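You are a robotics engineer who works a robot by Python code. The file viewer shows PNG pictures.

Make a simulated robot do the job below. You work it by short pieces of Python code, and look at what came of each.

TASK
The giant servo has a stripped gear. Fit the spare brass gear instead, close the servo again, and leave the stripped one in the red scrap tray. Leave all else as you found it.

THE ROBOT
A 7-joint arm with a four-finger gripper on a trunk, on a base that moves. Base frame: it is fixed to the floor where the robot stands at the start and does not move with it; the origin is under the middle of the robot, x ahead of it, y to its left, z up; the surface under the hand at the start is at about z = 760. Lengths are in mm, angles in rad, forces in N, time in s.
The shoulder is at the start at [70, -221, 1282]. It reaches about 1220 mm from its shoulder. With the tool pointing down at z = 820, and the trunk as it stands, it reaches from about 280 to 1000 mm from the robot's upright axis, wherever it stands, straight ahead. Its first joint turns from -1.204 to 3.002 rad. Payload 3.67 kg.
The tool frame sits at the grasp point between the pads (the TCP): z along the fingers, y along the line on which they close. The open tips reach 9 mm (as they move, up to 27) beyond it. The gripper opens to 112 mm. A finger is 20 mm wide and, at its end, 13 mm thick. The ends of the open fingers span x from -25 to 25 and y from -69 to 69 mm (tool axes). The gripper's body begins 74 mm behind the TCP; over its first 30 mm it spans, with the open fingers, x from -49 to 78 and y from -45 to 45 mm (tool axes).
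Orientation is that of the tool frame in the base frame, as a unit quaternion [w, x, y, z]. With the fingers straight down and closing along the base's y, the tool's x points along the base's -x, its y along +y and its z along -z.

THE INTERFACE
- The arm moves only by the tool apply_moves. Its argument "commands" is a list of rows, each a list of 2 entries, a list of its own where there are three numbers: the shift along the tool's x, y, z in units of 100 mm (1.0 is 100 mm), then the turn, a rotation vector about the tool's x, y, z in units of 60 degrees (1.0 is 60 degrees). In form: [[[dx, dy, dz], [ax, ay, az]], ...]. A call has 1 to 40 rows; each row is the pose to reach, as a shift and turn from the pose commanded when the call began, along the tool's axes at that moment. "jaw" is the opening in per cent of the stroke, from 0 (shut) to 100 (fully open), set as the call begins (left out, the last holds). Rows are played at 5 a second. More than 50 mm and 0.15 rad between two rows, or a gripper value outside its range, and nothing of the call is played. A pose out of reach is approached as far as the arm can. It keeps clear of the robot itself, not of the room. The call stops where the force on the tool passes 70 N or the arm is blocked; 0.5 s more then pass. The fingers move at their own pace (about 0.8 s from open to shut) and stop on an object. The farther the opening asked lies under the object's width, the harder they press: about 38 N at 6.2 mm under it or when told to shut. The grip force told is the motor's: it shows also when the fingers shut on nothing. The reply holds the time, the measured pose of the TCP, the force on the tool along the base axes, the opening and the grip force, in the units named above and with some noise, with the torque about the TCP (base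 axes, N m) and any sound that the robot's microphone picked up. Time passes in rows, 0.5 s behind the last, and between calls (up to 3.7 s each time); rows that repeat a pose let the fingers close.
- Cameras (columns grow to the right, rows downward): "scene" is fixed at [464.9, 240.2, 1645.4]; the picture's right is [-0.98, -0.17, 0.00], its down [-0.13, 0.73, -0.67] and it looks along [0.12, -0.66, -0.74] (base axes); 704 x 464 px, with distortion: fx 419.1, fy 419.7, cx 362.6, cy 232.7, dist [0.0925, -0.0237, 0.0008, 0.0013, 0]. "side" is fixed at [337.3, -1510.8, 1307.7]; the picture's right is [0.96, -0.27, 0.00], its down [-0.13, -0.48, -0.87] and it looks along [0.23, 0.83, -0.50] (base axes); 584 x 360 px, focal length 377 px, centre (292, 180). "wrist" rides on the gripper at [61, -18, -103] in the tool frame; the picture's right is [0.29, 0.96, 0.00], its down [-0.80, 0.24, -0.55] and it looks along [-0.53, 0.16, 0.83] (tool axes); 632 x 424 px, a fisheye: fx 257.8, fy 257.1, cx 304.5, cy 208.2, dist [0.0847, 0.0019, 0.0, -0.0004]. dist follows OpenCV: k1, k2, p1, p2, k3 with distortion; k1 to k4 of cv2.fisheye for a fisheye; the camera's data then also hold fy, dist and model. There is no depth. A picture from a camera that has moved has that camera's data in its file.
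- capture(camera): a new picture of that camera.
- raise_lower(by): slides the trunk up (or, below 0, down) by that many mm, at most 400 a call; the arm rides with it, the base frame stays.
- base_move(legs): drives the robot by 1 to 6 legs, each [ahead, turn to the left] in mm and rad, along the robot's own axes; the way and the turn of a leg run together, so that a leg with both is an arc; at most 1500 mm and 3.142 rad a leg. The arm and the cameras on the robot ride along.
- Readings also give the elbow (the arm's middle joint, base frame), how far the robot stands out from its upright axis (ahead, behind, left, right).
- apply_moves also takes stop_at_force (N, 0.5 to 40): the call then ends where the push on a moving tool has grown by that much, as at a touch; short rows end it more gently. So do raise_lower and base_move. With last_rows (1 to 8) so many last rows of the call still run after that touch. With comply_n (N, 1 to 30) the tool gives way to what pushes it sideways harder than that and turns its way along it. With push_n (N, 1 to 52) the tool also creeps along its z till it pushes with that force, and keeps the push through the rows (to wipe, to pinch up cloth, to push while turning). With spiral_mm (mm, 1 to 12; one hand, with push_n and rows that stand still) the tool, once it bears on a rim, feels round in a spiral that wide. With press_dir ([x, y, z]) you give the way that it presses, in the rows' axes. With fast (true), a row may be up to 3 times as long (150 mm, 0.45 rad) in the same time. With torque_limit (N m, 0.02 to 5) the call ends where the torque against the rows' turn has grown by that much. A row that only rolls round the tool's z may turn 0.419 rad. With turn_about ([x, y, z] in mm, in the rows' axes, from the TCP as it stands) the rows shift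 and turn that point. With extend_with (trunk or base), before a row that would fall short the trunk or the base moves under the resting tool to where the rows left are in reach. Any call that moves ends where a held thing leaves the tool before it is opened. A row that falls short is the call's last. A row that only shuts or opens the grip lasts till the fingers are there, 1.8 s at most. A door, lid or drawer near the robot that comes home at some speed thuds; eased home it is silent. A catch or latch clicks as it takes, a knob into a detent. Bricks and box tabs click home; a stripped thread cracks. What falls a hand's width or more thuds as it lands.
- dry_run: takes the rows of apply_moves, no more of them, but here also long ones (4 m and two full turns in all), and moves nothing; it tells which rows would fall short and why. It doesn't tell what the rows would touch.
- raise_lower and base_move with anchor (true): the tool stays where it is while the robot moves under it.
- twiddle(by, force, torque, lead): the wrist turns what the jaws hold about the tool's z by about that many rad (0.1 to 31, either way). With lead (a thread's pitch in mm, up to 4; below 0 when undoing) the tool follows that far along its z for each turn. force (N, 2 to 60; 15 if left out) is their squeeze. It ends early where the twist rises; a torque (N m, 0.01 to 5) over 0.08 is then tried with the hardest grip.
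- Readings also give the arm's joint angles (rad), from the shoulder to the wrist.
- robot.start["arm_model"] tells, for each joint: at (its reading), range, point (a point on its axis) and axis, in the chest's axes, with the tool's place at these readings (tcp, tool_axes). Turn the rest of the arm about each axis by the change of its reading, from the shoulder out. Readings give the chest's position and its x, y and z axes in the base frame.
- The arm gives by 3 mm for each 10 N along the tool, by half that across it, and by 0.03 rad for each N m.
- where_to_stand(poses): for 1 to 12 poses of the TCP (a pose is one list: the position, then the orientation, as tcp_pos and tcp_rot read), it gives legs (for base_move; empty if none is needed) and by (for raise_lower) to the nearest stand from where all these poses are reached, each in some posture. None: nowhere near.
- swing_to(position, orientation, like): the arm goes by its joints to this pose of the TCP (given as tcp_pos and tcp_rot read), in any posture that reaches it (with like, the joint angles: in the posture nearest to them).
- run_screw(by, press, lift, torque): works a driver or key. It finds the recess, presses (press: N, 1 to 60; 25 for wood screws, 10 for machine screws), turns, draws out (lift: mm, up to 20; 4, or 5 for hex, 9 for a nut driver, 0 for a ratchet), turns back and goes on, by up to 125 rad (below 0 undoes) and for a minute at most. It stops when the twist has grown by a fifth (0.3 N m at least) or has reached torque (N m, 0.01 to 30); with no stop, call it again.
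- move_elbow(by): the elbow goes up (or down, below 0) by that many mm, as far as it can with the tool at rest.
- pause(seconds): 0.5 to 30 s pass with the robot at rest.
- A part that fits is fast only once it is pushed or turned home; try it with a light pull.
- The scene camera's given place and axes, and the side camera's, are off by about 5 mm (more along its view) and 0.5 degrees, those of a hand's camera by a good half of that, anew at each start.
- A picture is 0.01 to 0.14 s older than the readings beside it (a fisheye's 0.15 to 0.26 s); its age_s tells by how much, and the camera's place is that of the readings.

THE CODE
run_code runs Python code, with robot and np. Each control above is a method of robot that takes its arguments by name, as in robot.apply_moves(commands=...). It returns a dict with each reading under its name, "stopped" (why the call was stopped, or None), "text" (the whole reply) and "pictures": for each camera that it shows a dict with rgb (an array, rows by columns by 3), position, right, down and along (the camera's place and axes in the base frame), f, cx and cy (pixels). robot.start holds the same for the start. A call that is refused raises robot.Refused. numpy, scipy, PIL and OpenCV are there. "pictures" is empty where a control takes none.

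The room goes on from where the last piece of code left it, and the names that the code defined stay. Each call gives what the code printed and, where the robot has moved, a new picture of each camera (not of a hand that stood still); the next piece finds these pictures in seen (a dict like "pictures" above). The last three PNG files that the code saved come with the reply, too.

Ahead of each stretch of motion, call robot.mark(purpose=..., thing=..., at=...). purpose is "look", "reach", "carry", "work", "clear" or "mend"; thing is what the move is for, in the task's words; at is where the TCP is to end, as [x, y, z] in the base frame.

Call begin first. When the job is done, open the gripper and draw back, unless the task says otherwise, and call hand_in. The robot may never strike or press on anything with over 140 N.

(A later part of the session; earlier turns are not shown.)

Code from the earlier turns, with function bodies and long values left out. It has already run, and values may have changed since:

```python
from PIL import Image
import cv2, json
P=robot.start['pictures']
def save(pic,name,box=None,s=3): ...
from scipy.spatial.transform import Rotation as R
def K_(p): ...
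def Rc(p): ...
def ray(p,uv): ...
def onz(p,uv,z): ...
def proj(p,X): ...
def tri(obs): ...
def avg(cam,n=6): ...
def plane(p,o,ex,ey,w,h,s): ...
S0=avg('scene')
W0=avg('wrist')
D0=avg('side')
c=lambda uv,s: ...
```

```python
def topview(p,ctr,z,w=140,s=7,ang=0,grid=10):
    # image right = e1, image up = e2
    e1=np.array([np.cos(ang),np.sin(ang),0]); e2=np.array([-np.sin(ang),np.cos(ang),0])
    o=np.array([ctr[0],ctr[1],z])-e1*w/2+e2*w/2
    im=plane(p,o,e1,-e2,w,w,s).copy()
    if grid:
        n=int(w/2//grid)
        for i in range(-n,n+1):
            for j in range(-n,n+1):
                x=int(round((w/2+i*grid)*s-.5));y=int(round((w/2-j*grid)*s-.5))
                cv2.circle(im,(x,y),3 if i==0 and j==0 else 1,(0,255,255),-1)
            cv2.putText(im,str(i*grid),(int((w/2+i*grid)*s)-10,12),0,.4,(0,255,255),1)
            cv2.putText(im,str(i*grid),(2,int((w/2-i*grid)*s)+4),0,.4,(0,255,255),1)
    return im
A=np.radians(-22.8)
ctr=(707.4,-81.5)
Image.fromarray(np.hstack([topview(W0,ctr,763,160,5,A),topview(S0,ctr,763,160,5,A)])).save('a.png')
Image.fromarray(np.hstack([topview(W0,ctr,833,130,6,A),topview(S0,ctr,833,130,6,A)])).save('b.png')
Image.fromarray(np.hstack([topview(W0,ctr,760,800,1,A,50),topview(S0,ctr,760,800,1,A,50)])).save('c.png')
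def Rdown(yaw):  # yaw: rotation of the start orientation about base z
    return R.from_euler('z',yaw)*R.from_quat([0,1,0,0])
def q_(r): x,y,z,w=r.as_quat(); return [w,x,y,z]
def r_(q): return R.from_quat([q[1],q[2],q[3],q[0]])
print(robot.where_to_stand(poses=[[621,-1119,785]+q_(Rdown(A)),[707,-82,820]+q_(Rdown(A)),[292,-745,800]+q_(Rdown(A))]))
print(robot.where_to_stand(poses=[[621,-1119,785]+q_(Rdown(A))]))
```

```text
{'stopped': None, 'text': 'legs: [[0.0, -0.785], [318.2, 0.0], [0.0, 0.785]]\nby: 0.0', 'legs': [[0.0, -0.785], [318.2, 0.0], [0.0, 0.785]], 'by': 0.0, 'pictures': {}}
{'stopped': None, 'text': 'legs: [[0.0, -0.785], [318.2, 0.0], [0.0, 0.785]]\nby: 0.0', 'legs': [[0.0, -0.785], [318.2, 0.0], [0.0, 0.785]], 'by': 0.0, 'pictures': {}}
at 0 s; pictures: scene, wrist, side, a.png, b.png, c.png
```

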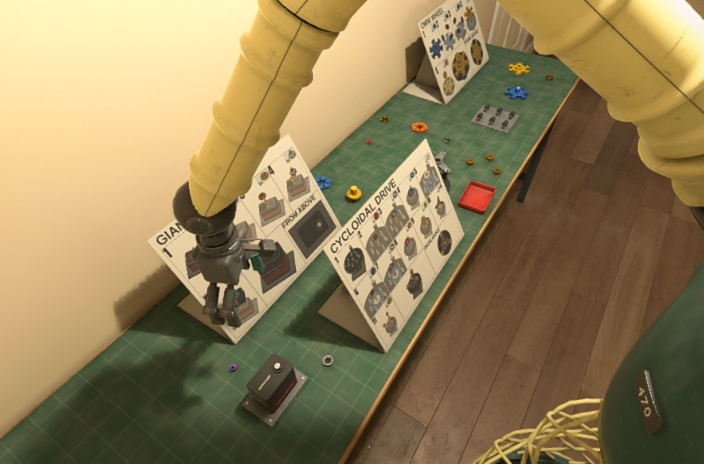

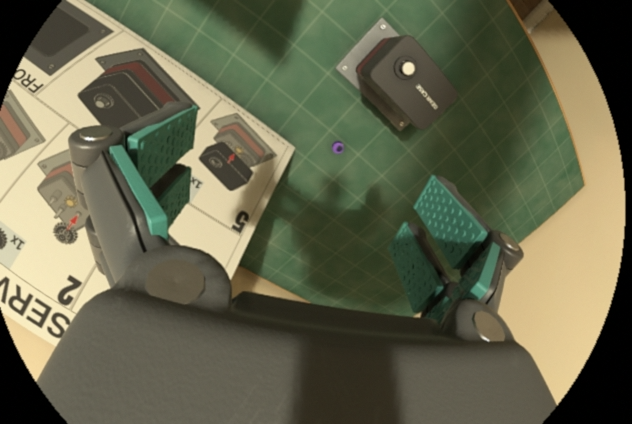

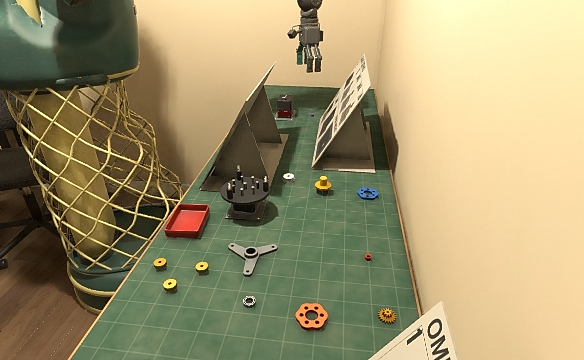

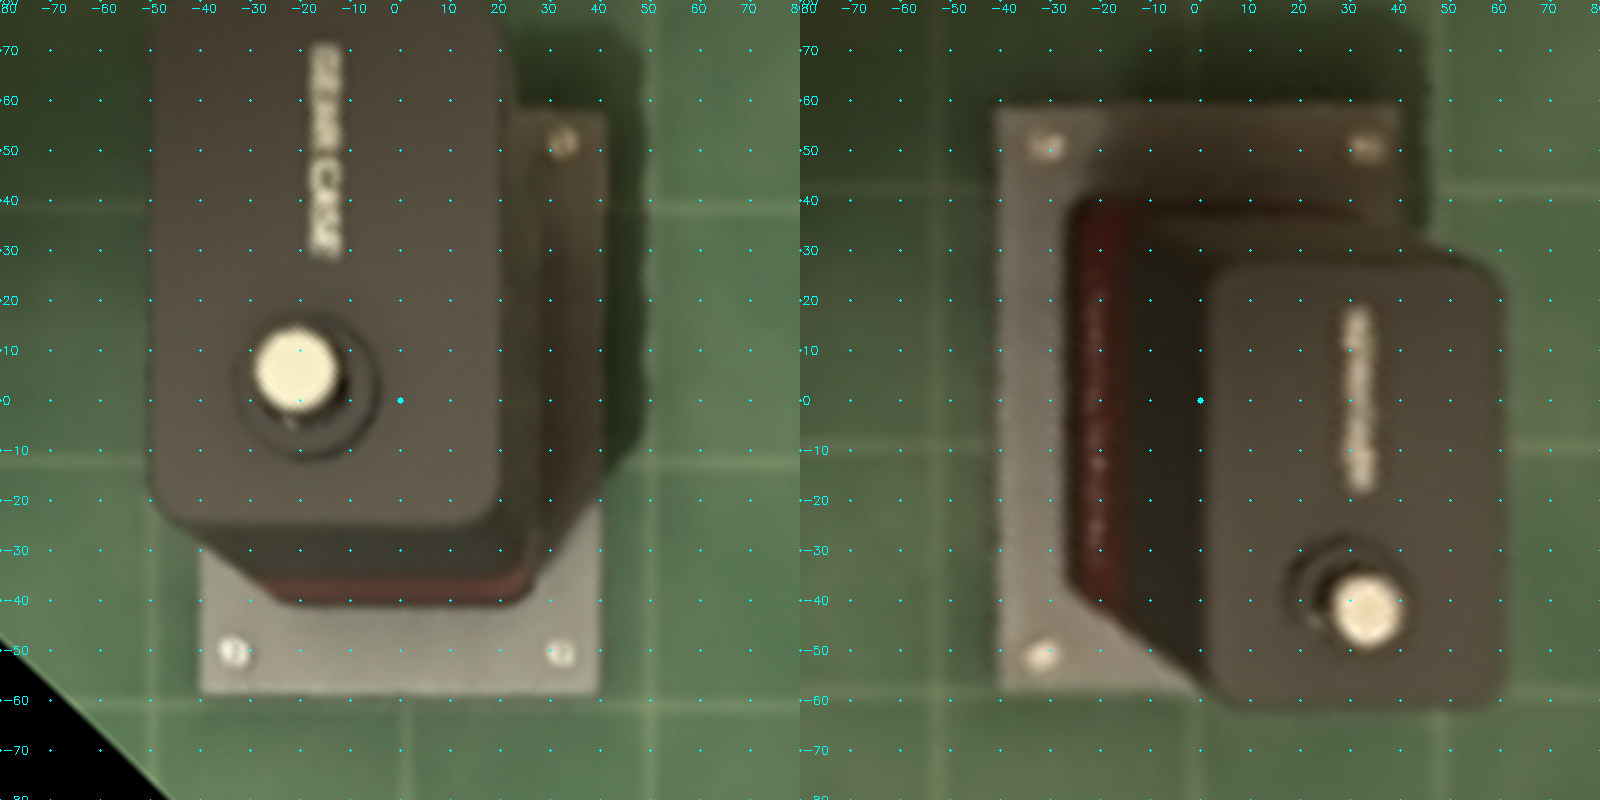

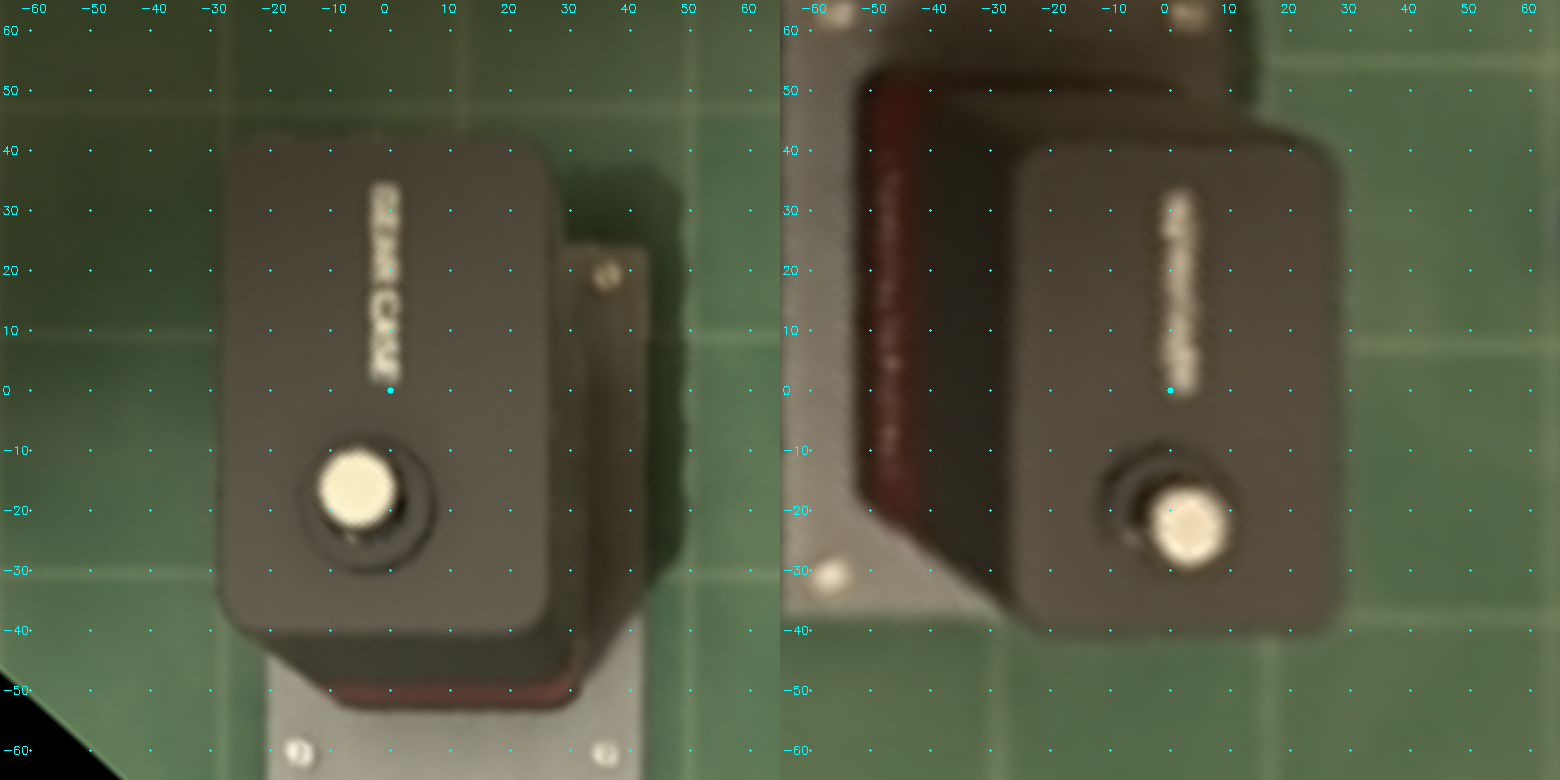

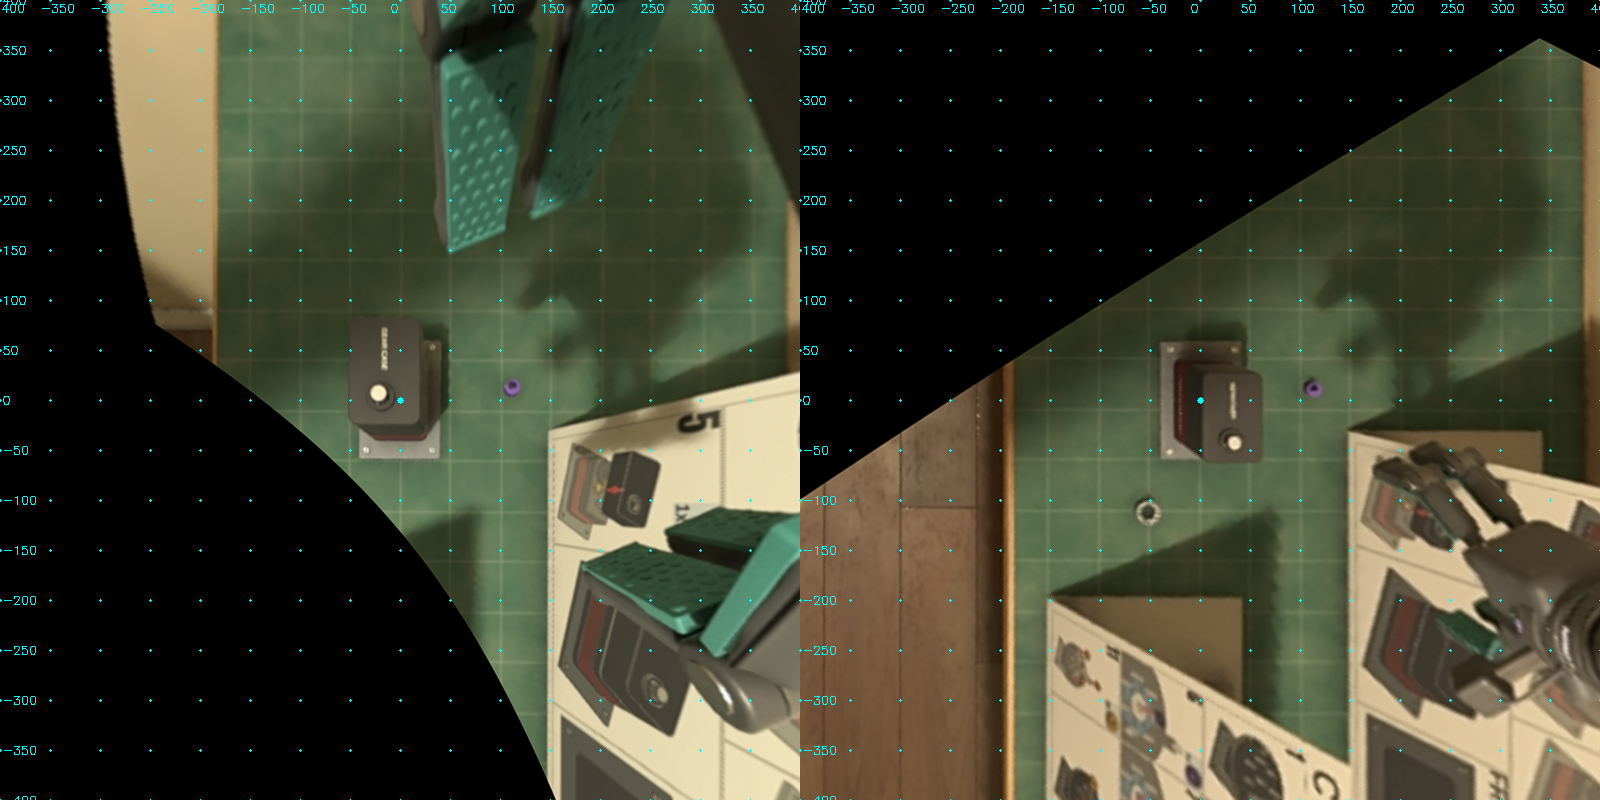

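```python
from scipy.spatial.transform import Slerp
E1=np.array([np.cos(A),np.sin(A),0]);E2=np.array([-np.sin(A),np.cos(A),0]);C0=np.array([707.4,-81.5,0]);EZ=np.array([0,0,1.])
def SV(a,b,z): return C0+a*E1+b*E2+z*EZ
def toSV(X): X=np.array(X,float)-C0; return np.stack([X@E1,X@E2,X@EZ],-1)
st={'p':np.array(robot.start['tcp_pos'],float),'r':r_(robot.start['tcp_rot']),'last':robot.start}
def yaw_of(r):
    rv=(r*Rdown(0).inv()); return rv.as_euler('ZYX')
def show(o):
    st['last']=o
    r=r_(o['tcp_rot'])
    print('t',o['time_s'],'stop:',o['stopped'],'| sv',toSV(o['tcp_pos']),'ypr',np.degrees(yaw_of(r)),'| cmd',toSV(st['p']),'| F',o['contact_force'],'M',o['moment'],'open',o['opening'],'grip',o['grasp_force'])
    ex=[l for l in o['text'].split('\n') if l.split(':')[0] not in ('time_s','tcp_pos','tcp_rot','contact_force','moment','opening','grasp_force','joint angles','elbow','trunk travel left (down, up)','robot x, y, heading','stands out','chest position','chest axes')]
    if ex: print('   ',ex)
def rows_of(poses):
    return [[list(st['r'].inv().apply(np.array(p)-st['p'])/100),list((st['r'].inv()*r).as_rotvec()/np.radians(60))] for p,r in poses]
def path(wps,v=40,w=0.13,blend=25):
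    # wps: list of (pos, rot); rounded corners, eased ends
    Ps=[st['p']]+[np.array(p,float) for p,r in wps]; Rs=[st['r']]+[r for p,r in wps]
    T=[0]
    for i in range(1,len(Ps)):
        T.append(T[-1]+max(np.linalg.norm(Ps[i]-Ps[i-1])/v,(Rs[i-1].inv()*Rs[i]).magnitude()/w,1e-3))
    T=np.array(T); sl=Slerp(T,R.concatenate(Rs)); Ps=np.array(Ps)
    lin=lambda t:np.array([np.interp(t,T,Ps[:,k]) for k in range(3)])
    def pos(t):
        for i in range(1,len(T)-1):
            b=min(blend/v,(T[i]-T[i-1])/2,(T[i+1]-T[i])/2)
            if abs(t-T[i])<b:
                s=(t-T[i]+b)/(2*b); return (1-s)**2*lin(T[i]-b)+2*s*(1-s)*Ps[i]+s*s*lin(T[i]+b)
        return lin(t)
    n=int(np.ceil(T[-1]+1.2)) if T[-1]>0.5 else 1
    sp=np.ones(n)
    if n>=2: sp[0]=.45; sp[-1]=.35
    ts=np.cumsum(sp)/sp.sum()*T[-1]; ts[-1]=T[-1]
    return [(pos(t),sl(min(t,T[-1]))) for t in ts]
def play(poses,**kw):
    o=robot.apply_moves(commands=rows_of(poses),**kw)
    if o['stopped'] or any(k in kw for k in('push_n','comply_n')):
        st['p']=np.array(o['tcp_pos'],float); st['r']=r_(o['tcp_rot'])
    else:
        st['p']=np.array(poses[-1][0],float); st['r']=poses[-1][1]
    show(o); return o
def go(wps,v=40,w=0.13,blend=25,**kw): return play(path(wps,v,w,blend),**kw)
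def dry(wps):
    print(robot.dry_run(commands=rows_of(wps))['text'])
YC=A-np.pi/2; RC=Rdown(YC)
dry([(SV(0,0,885),RC),(SV(0,0,830),RC),(SV(-60,130,800),RC)])
robot.mark(purpose='reach',thing='servo cover',at=list(SV(0,0,832)))
o=go([(SV(10,-5,930),Rdown(YC*0.75)),(SV(0,0,885),RC)],jaw=72)
print(o['text'])
W1=avg('wrist');S1=avg('scene'); o1=o
save(W1,'a.png',s=2.5)
bl=np.array([832.1,-167.5,761.7]);tl=np.array([968.1,-225,1023.9]);tr=np.array([804,-614,1024.1])
ex=(tr-tl)/np.linalg.norm(tr-tl);ey=(bl-tl)/np.linalg.norm(bl-tl)
Image.fromarray(plane(S1,tl,ex,ey,425,305,3.5)).save('b.png')
Image.fromarray(np.hstack([topview(W1,ctr,829,130,6,A),topview(W1,ctr,763,130,6,A)])).save('c.png')
```

```text
every row is in reach
t 3.9 stop: None | sv [ -0.533   0.752 885.5  ] ypr [-112.683   -0.191   -0.127] | cmd [  0.   0. 885.] | F [-0.8, 0.1, 0.5] M [0.01, 0.01, 0.01] open 80.9 grip 0.2
    ["joints allow a turn about the tool's z of: [0.175, -6.109]"]
time_s: 3.9
tcp_pos: [707.2, -80.6, 885.5]
tcp_rot: [0.0, 0.832, 0.554, -0.002]
contact_force: [-0.8, 0.1, 0.5]
moment: [0.01, 0.01, 0.01]
opening: 80.9
grasp_force: 0.2
joint angles: [2.187, -0.298, 0.021, 1.81, 0.415, -0.389, 1.838]
elbow: [495.3, -69.6, 1539.1]
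joints allow a turn about the tool's z of: [0.175, -6.109]
trunk travel left (down, up): [-730.0, 110.0]
robot x, y, heading: [-0.3, 2.3, 0.002]
stands out: [773.0, 280.0, 300.0, 305.0]
chest position: [-0.9, 1.0, 1282.1]
chest axes: [[1.0, 0.0, -0.0001], [0.0, 1.0, -0.0001], [0.0001, 0.0001, 1.0]]
at 4 s; pictures: scene, wrist, side, a.png, b.png, c.png
```

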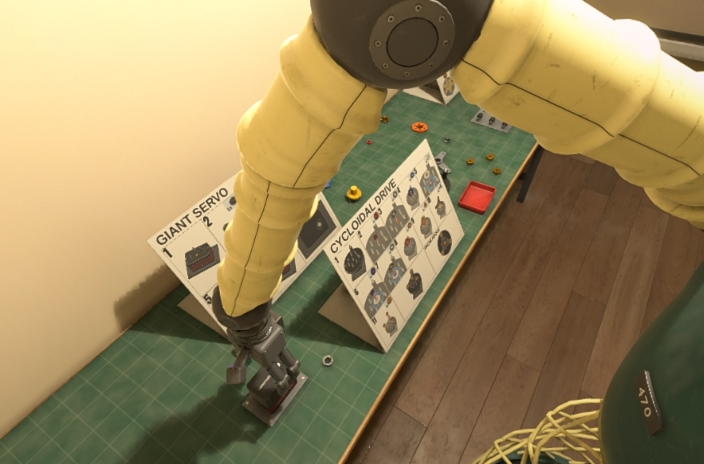

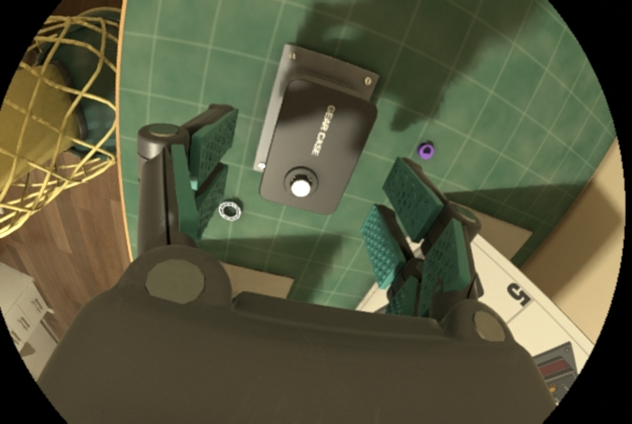

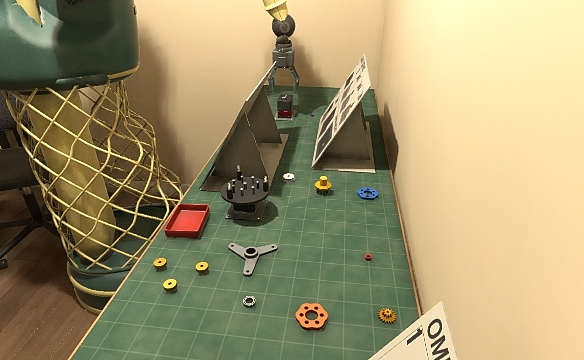

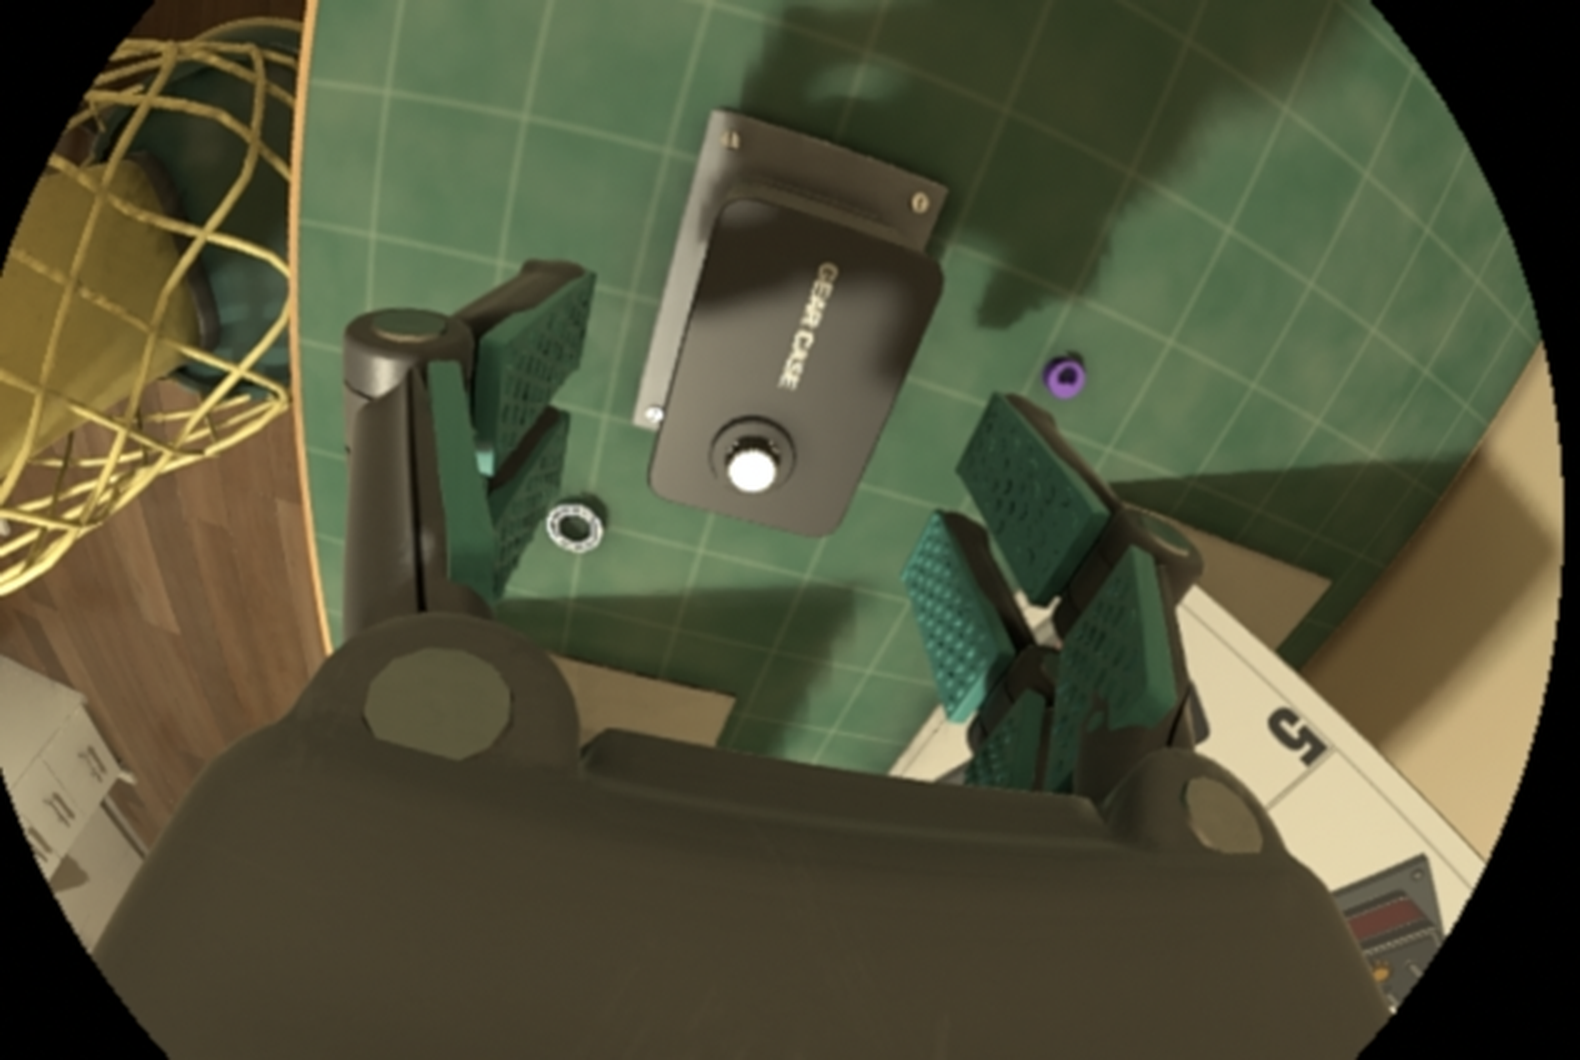

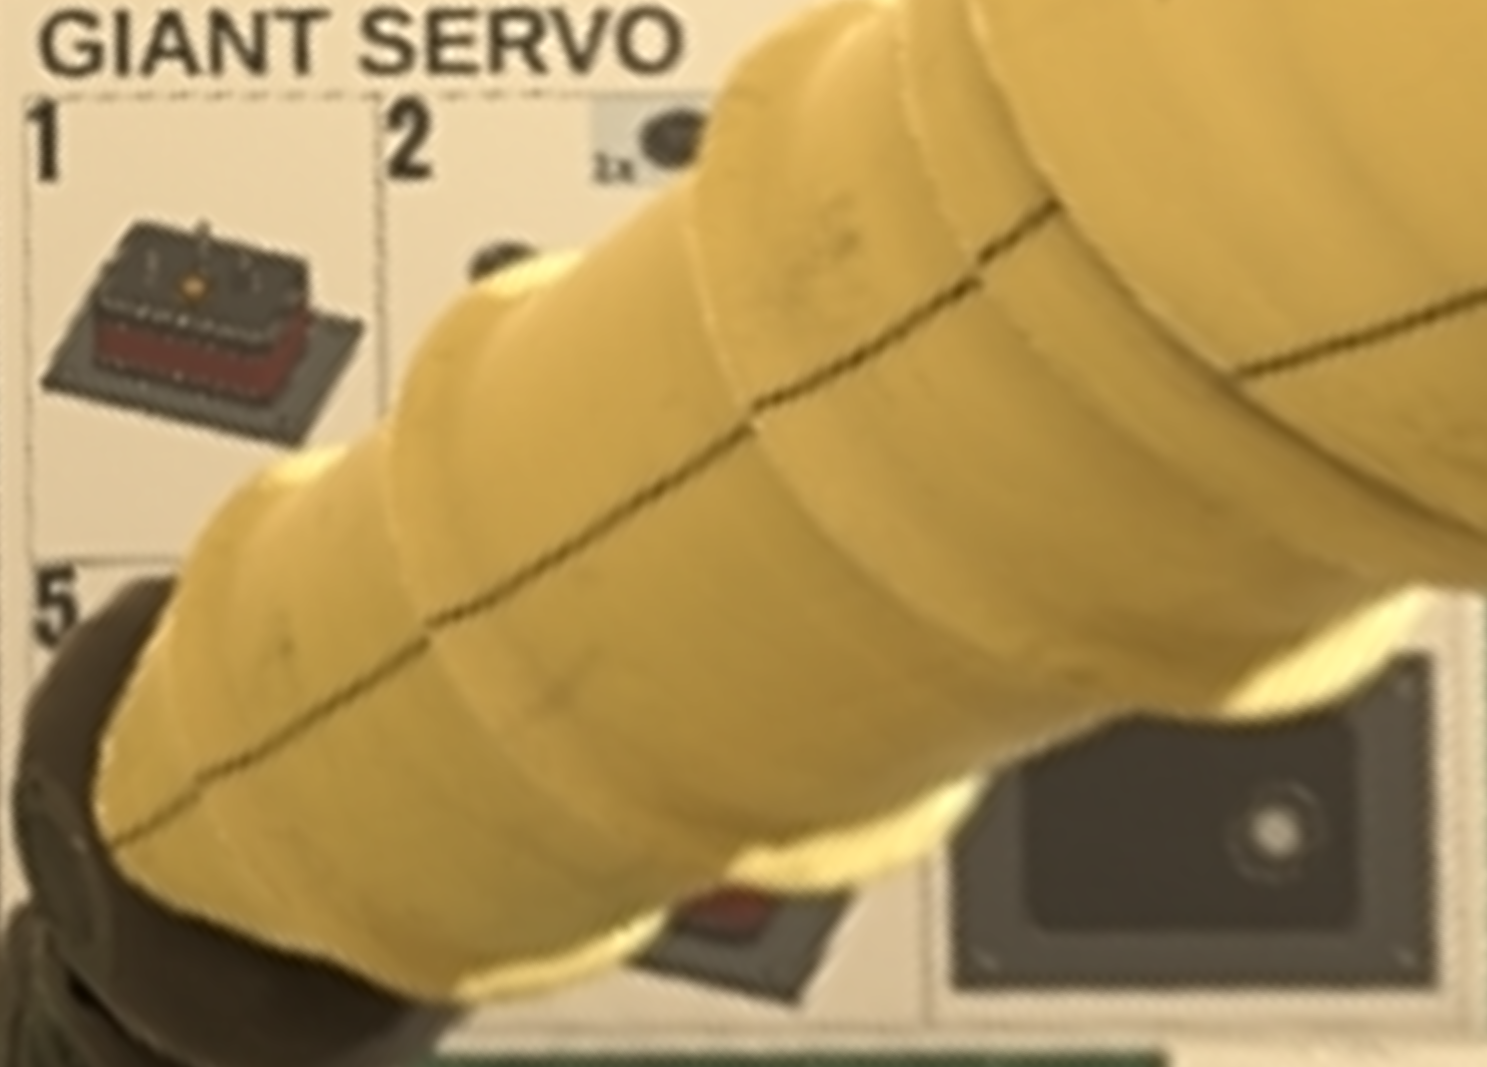

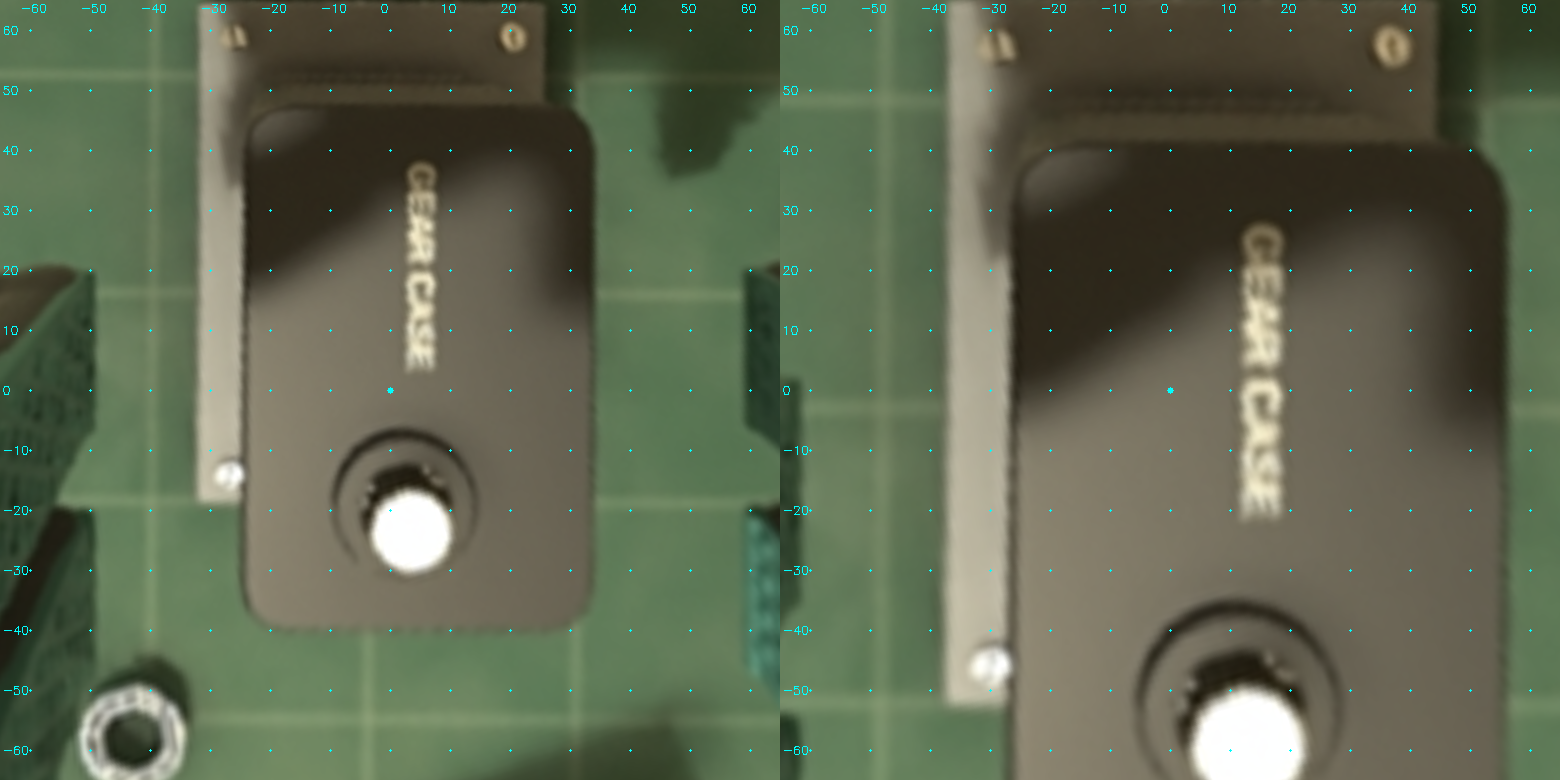

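```python
for i in range(3):
    o=robot.capture(camera='wrist'); p=o['pictures']['wrist']; print(p['position'],p['right']*1000,p['along']*1000,list(o.keys()))
for W,o in((W0,robot.start),(W1,o1)):
    r=r_(o['tcp_rot']); print(r.inv().apply(W['position']-o['tcp_pos']),(r.inv().as_matrix()@Rc(W)).T.ravel())
from scipy import ndimage as ndi
def gridpts(p,z=760,g0=(0,-8),rng=7,c=(0,0),thr=0.62):
    out=[]; s=4; w=44
    n=int(24*s); ax=(np.arange(n)-(n-1)/2)/s
    t=np.maximum(np.exp(-ax[None]**2/2/1.0**2),np.exp(-ax[:,None]**2/2/1.0**2)).astype(np.float32)
    for i in range(c[0]-rng,c[0]+rng+1):
        for j in range(c[1]-rng,c[1]+rng+1):
            X=SV(g0[0]+50*i,g0[1]+50*j,z); uv=proj(p,X)
            if not(8<uv[0]<p['rgb'].shape[1]-8 and 8<uv[1]<p['rgb'].shape[0]-8): continue
            im=topview(p,X,z,w,s,A,0).astype(np.float32)
            g=np.log(im[...,0]+im[...,1]+10); g=g-ndi.median_filter(g[::2,::2],17).repeat(2,0).repeat(2,1)
            m=cv2.matchTemplate(g.astype(np.float32),t,cv2.TM_CCOEFF_NORMED)
            y,x=np.unravel_index(m.argmax(),m.shape)
            if m[y,x]<thr or min(x,y)<1 or max(x,y)>m.shape[0]-2: continue
            pa=im[y:y+n,x:x+n]
            if (pa[...,1]>pa[...,0]*1.02).mean()<.97: continue
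            dx=.5*(m[y,x-1]-m[y,x+1])/(m[y,x-1]-2*m[y,x]+m[y,x+1]);dy=.5*(m[y-1,x]-m[y+1,x])/(m[y-1,x]-2*m[y,x]+m[y+1,x])
            Y=X+E1*((x+dx+n/2)/s-w/2)-E2*((y+dy+n/2)/s-w/2)
            out.append((i,j,*proj(p,Y),m[y,x]))
    return np.array(out)
G0=gridpts(W0,g0=(0,-11));G1=gridpts(W1,g0=(2,-4));GS=gridpts(S0,g0=(-1,-8))
print(len(G0),len(G1),len(GS))
def drawpts(p,G,s=2):
    im=cv2.resize(p['rgb'],None,fx=s,fy=s,interpolation=cv2.INTER_CUBIC)
    for g in G: cv2.circle(im,(int(round((g[2]+.5)*s-.5)),int(round((g[3]+.5)*s-.5))),2,(255,0,0),-1)
    return im
Image.fromarray(drawpts(W0,G0)).save('a.png');Image.fromarray(drawpts(W1,G1)).save('b.png')
dry([(SV(0,0,885),Rdown(YC-.3)),(SV(0,0,885),Rdown(YC-.6)),(SV(0,0,885),Rdown(YC-.9))])
```

```text
[713.9 -16.3 988.1] [ 994.8 -102.3   -1.9] [ -58.4 -552.2 -831.7] ['stopped', 'text', 'taken', 'pictures']
[713.9 -16.3 988.1] [ 994.8 -102.3   -1.9] [ -58.4 -552.2 -831.7] ['stopped', 'text', 'taken', 'pictures']
[713.9 -16.3 988.1] [ 994.8 -102.3   -1.9] [ -58.4 -552.2 -831.7] ['stopped', 'text', 'taken', 'pictures']
[  62.   -19.3 -102.2] [ 0.289  0.957  0.    -0.797  0.24  -0.554 -0.531  0.16   0.832]
[  61.568  -18.843 -102.764] [ 0.289  0.957 -0.001 -0.798  0.24  -0.553 -0.529  0.161  0.833]
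64 33 51
every row is in reach
at 4 s; pictures: scene, wrist, side, a.png, b.png
```

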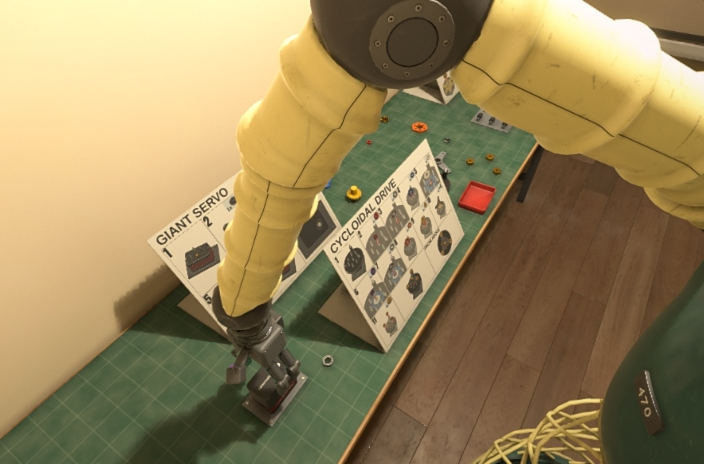

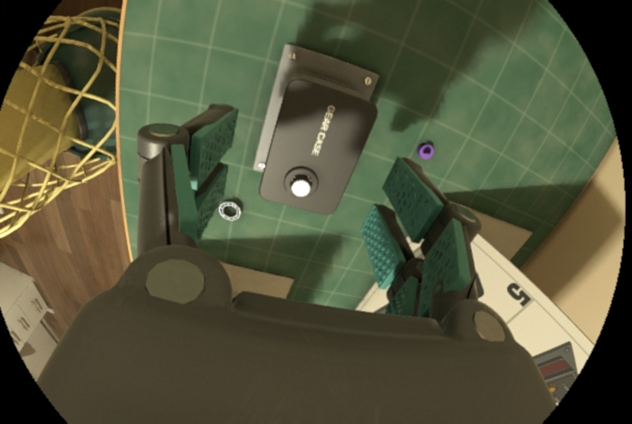

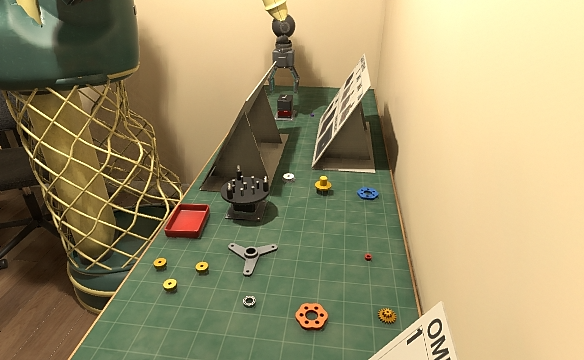

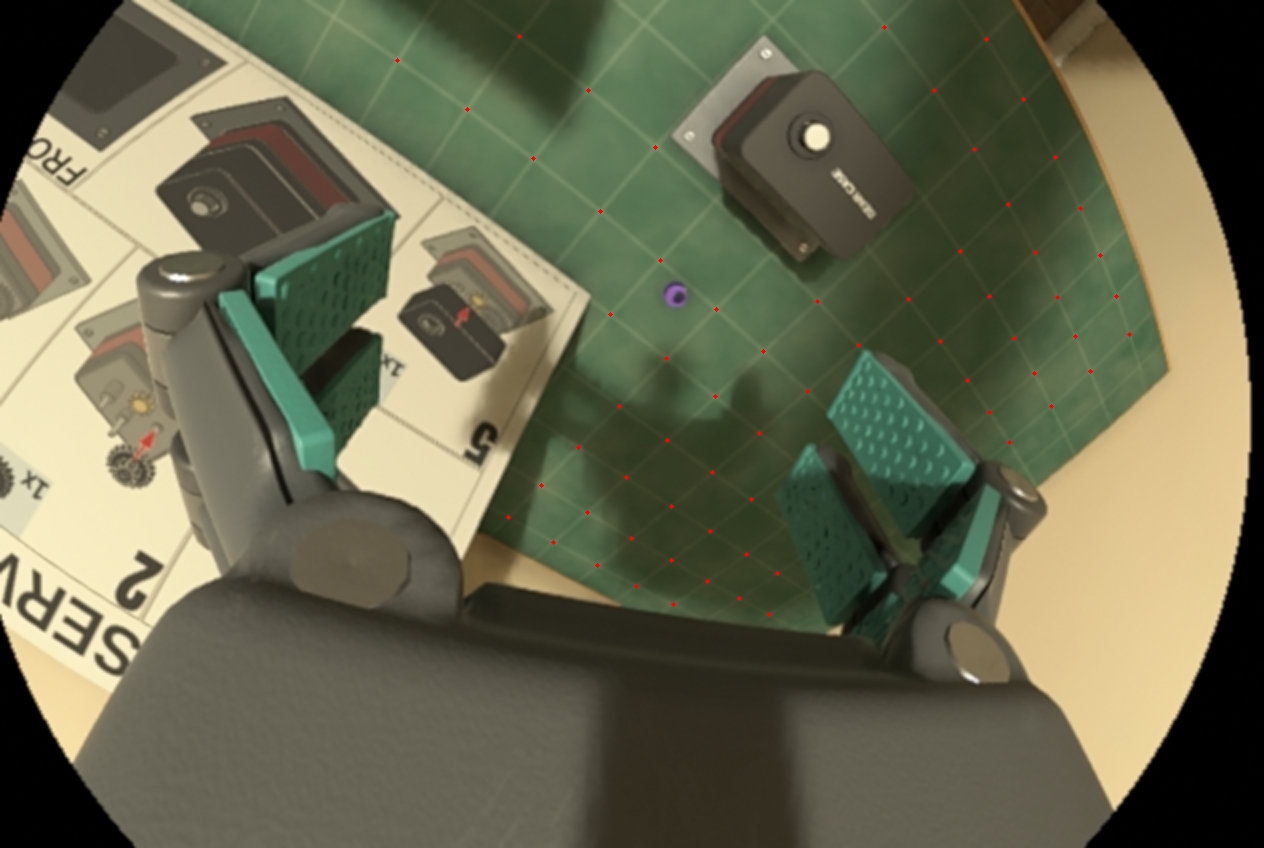

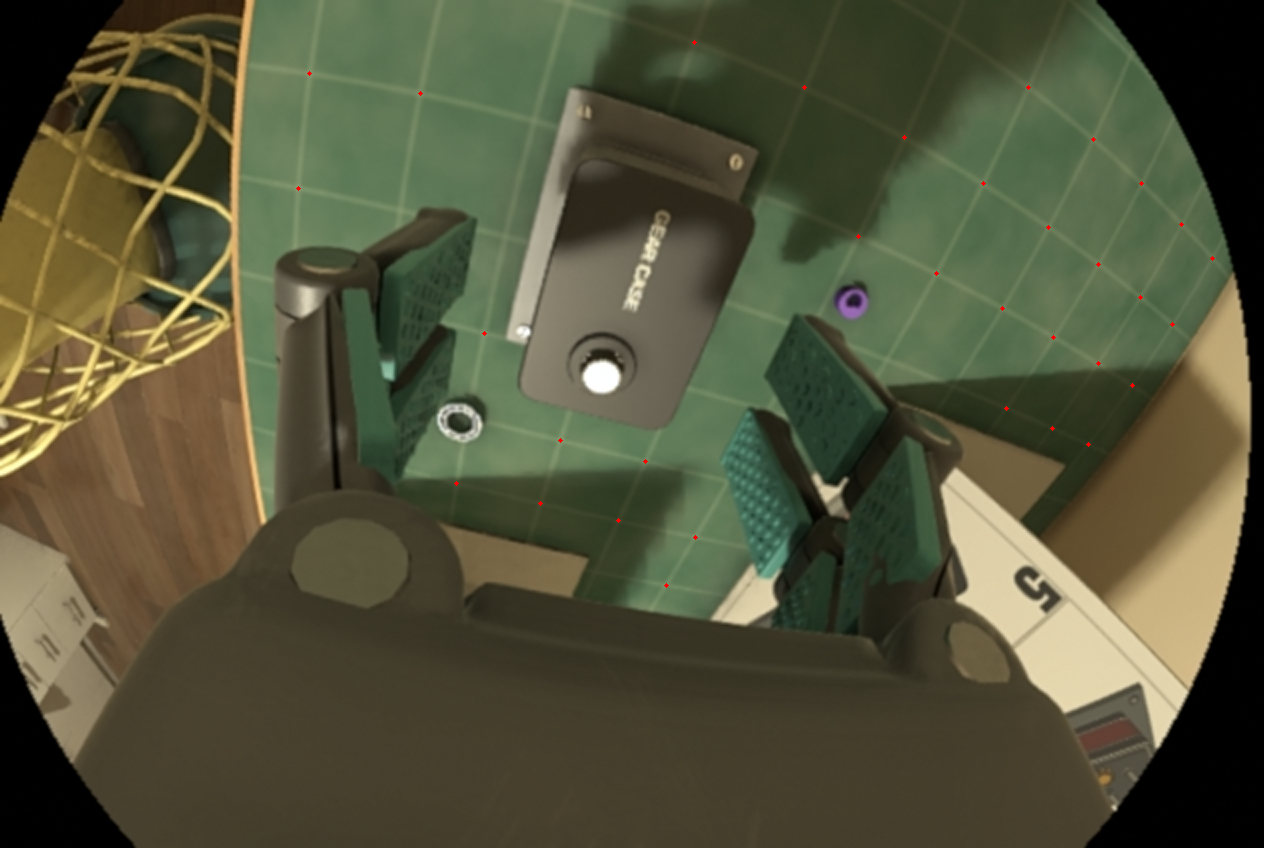

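```python
from scipy.optimize import least_squares
MR=np.array([[0.2888,0.9574,0],[-0.7968,0.2404,-0.5544],[-0.5308,0.1601,0.8322]]).T
u_,s_,vt_=np.linalg.svd(MR); MR=u_@vt_
MP=np.array([61.4,-18.5,-102.6])
cal={'x':np.zeros(6)}
def toolpose(p):
    Rt=Rc(p)@MR.T; return p['position']-Rt@MP, Rt
def setcam(p,pos,Rm):
    q=dict(p); q['position']=pos; q['right'],q['down'],q['along']=Rm.T; return q
def fix(p,x=None,d=None):
    x=cal['x'] if x is None else x
    t,Rt=toolpose(p)
    if d is not None: t=t+d[:3]; Rt=R.from_rotvec(d[3:]).as_matrix()@Rt
    return setcam(p,t+Rt@(MP+x[:3]),Rt@R.from_rotvec(x[3:]).as_matrix()@MR)
def intool(p,x=None):
    x=cal['x'] if x is None else x
    return setcam(p,MP+x[:3],R.from_rotvec(x[3:]).as_matrix()@MR)
def gridX(G,g):
    a=g[3]; e1=np.cos(a)*E1+np.sin(a)*E2; e2=-np.sin(a)*E1+np.cos(a)*E2
    return SV(g[0],g[1],g[2])+G[:,:1]*g[4]*e1+G[:,1:2]*g[5]*e2
views=[(W0,G0),(W1,G1)]
def bundle(views,sp=0.15,sr=0.0007):
    def res(v):
        r=[]
        for k,(p,G) in enumerate(views):
            d=v[12+6*k:18+6*k]
            e=(proj(fix(p,v[:6],d),gridX(G,v[6:12]))-G[:,2:4]).ravel()/0.15
            r+=list(np.sign(e)*np.sqrt(2*(np.sqrt(1+e*e)-1)))+list(d[:3]/sp)+list(d[3:]/sr)
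        r+=list(v[:3]/3)+list(v[3:6]/0.006)+[(v[8]-760)/2]
        return np.array(r)
    v0=np.r_[cal['x'],0,-8,760,0,50,50,np.zeros(6*len(views))]
    s=least_squares(res,v0,x_scale='jac'); v=s.x; sd=np.sqrt(np.diag(np.linalg.inv(s.jac.T@s.jac)))
    print('mount',v[:3],np.degrees(v[3:6]),'sd',sd[:3],np.degrees(sd[3:6])); print('grid',v[6:9],np.degrees(v[9]),v[10:12],'sd',sd[6:12])
    for k,(p,G) in enumerate(views):
        d=v[12+6*k:18+6*k]; e=proj(fix(p,v[:6],d),gridX(G,v[6:12]))-G[:,2:4]
        print(k,len(G),d[:3],np.degrees(d[3:]),'med',np.median(np.linalg.norm(e,axis=1)).round(3))
    cal['x']=v[:6]; cal['g']=v[6:12]; cal['d']=v[12:].reshape(-1,6)
bundle(views)
F0=fix(W0,d=cal['d'][0]);F1=fix(W1,d=cal['d'][1])
X,e=tri([(F0,c((1021,171),2.5)),(F1,c((752,470),2.5))]);print('shaft',toSV(X),e)
X,e=tri([(F0,c((955,44),2.5)),(F1,c((633,425),2.5))]);print('plate',toSV(X),e)
X,e=tri([(F0,c((1003,310),2.5)),(F1,c((920,202),2.5))]);print('screw',toSV(X),e)
Image.fromarray(np.hstack([topview(F0,ctr,832,130,6,A),topview(F1,ctr,832,130,6,A)])).save('a.png')
def padview(W,y,s=8):
    im=plane(intool(W),(-40,y,-40),(1,0,0),(0,0,1),80,80,s).copy()
    im=np.clip(im*1.6,0,255).astype(np.uint8)
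    for i in range(-30,40,10):
        for j in range(-30,40,10): cv2.circle(im,((i+40)*s,(j+40)*s),3 if i==j==0 else 1,(255,0,0),-1)
    return im
Image.fromarray(np.vstack([np.hstack([padview(W0,-56),padview(W0,56)]),np.hstack([padview(W1,-40.4),padview(W1,40.4)])])).save('b.png')
```

```text
mount [-6.52   2.696  4.572] [-0.108  0.181  0.099] sd [0.563 0.439 1.741] [0.037 0.038 0.337]
grid [  5.383  -7.271 762.033] -0.3542577902224056 [49.327 49.249] sd [0.262 0.402 1.68  0.006 0.138 0.139]
0 64 [0.006 0.009 0.041] [-0.012  0.014 -0.082] med 0.414
1 33 [-0.006 -0.009 -0.053] [-0.014 -0.007  0.08 ] med 0.585
shaft [  3.038 -16.998 847.206] [array([-0.1,  0.1]), array([-0.2,  0. ])]
plate [-33.177 -53.765 767.909] [array([-0.1,  0.1]), array([-0.2,  0. ])]
screw [ 37.813  51.773 768.49 ] [array([ 0. , -0.1]), array([ 0.2, -0. ])]
at 4 s; pictures: a.png, b.png
```

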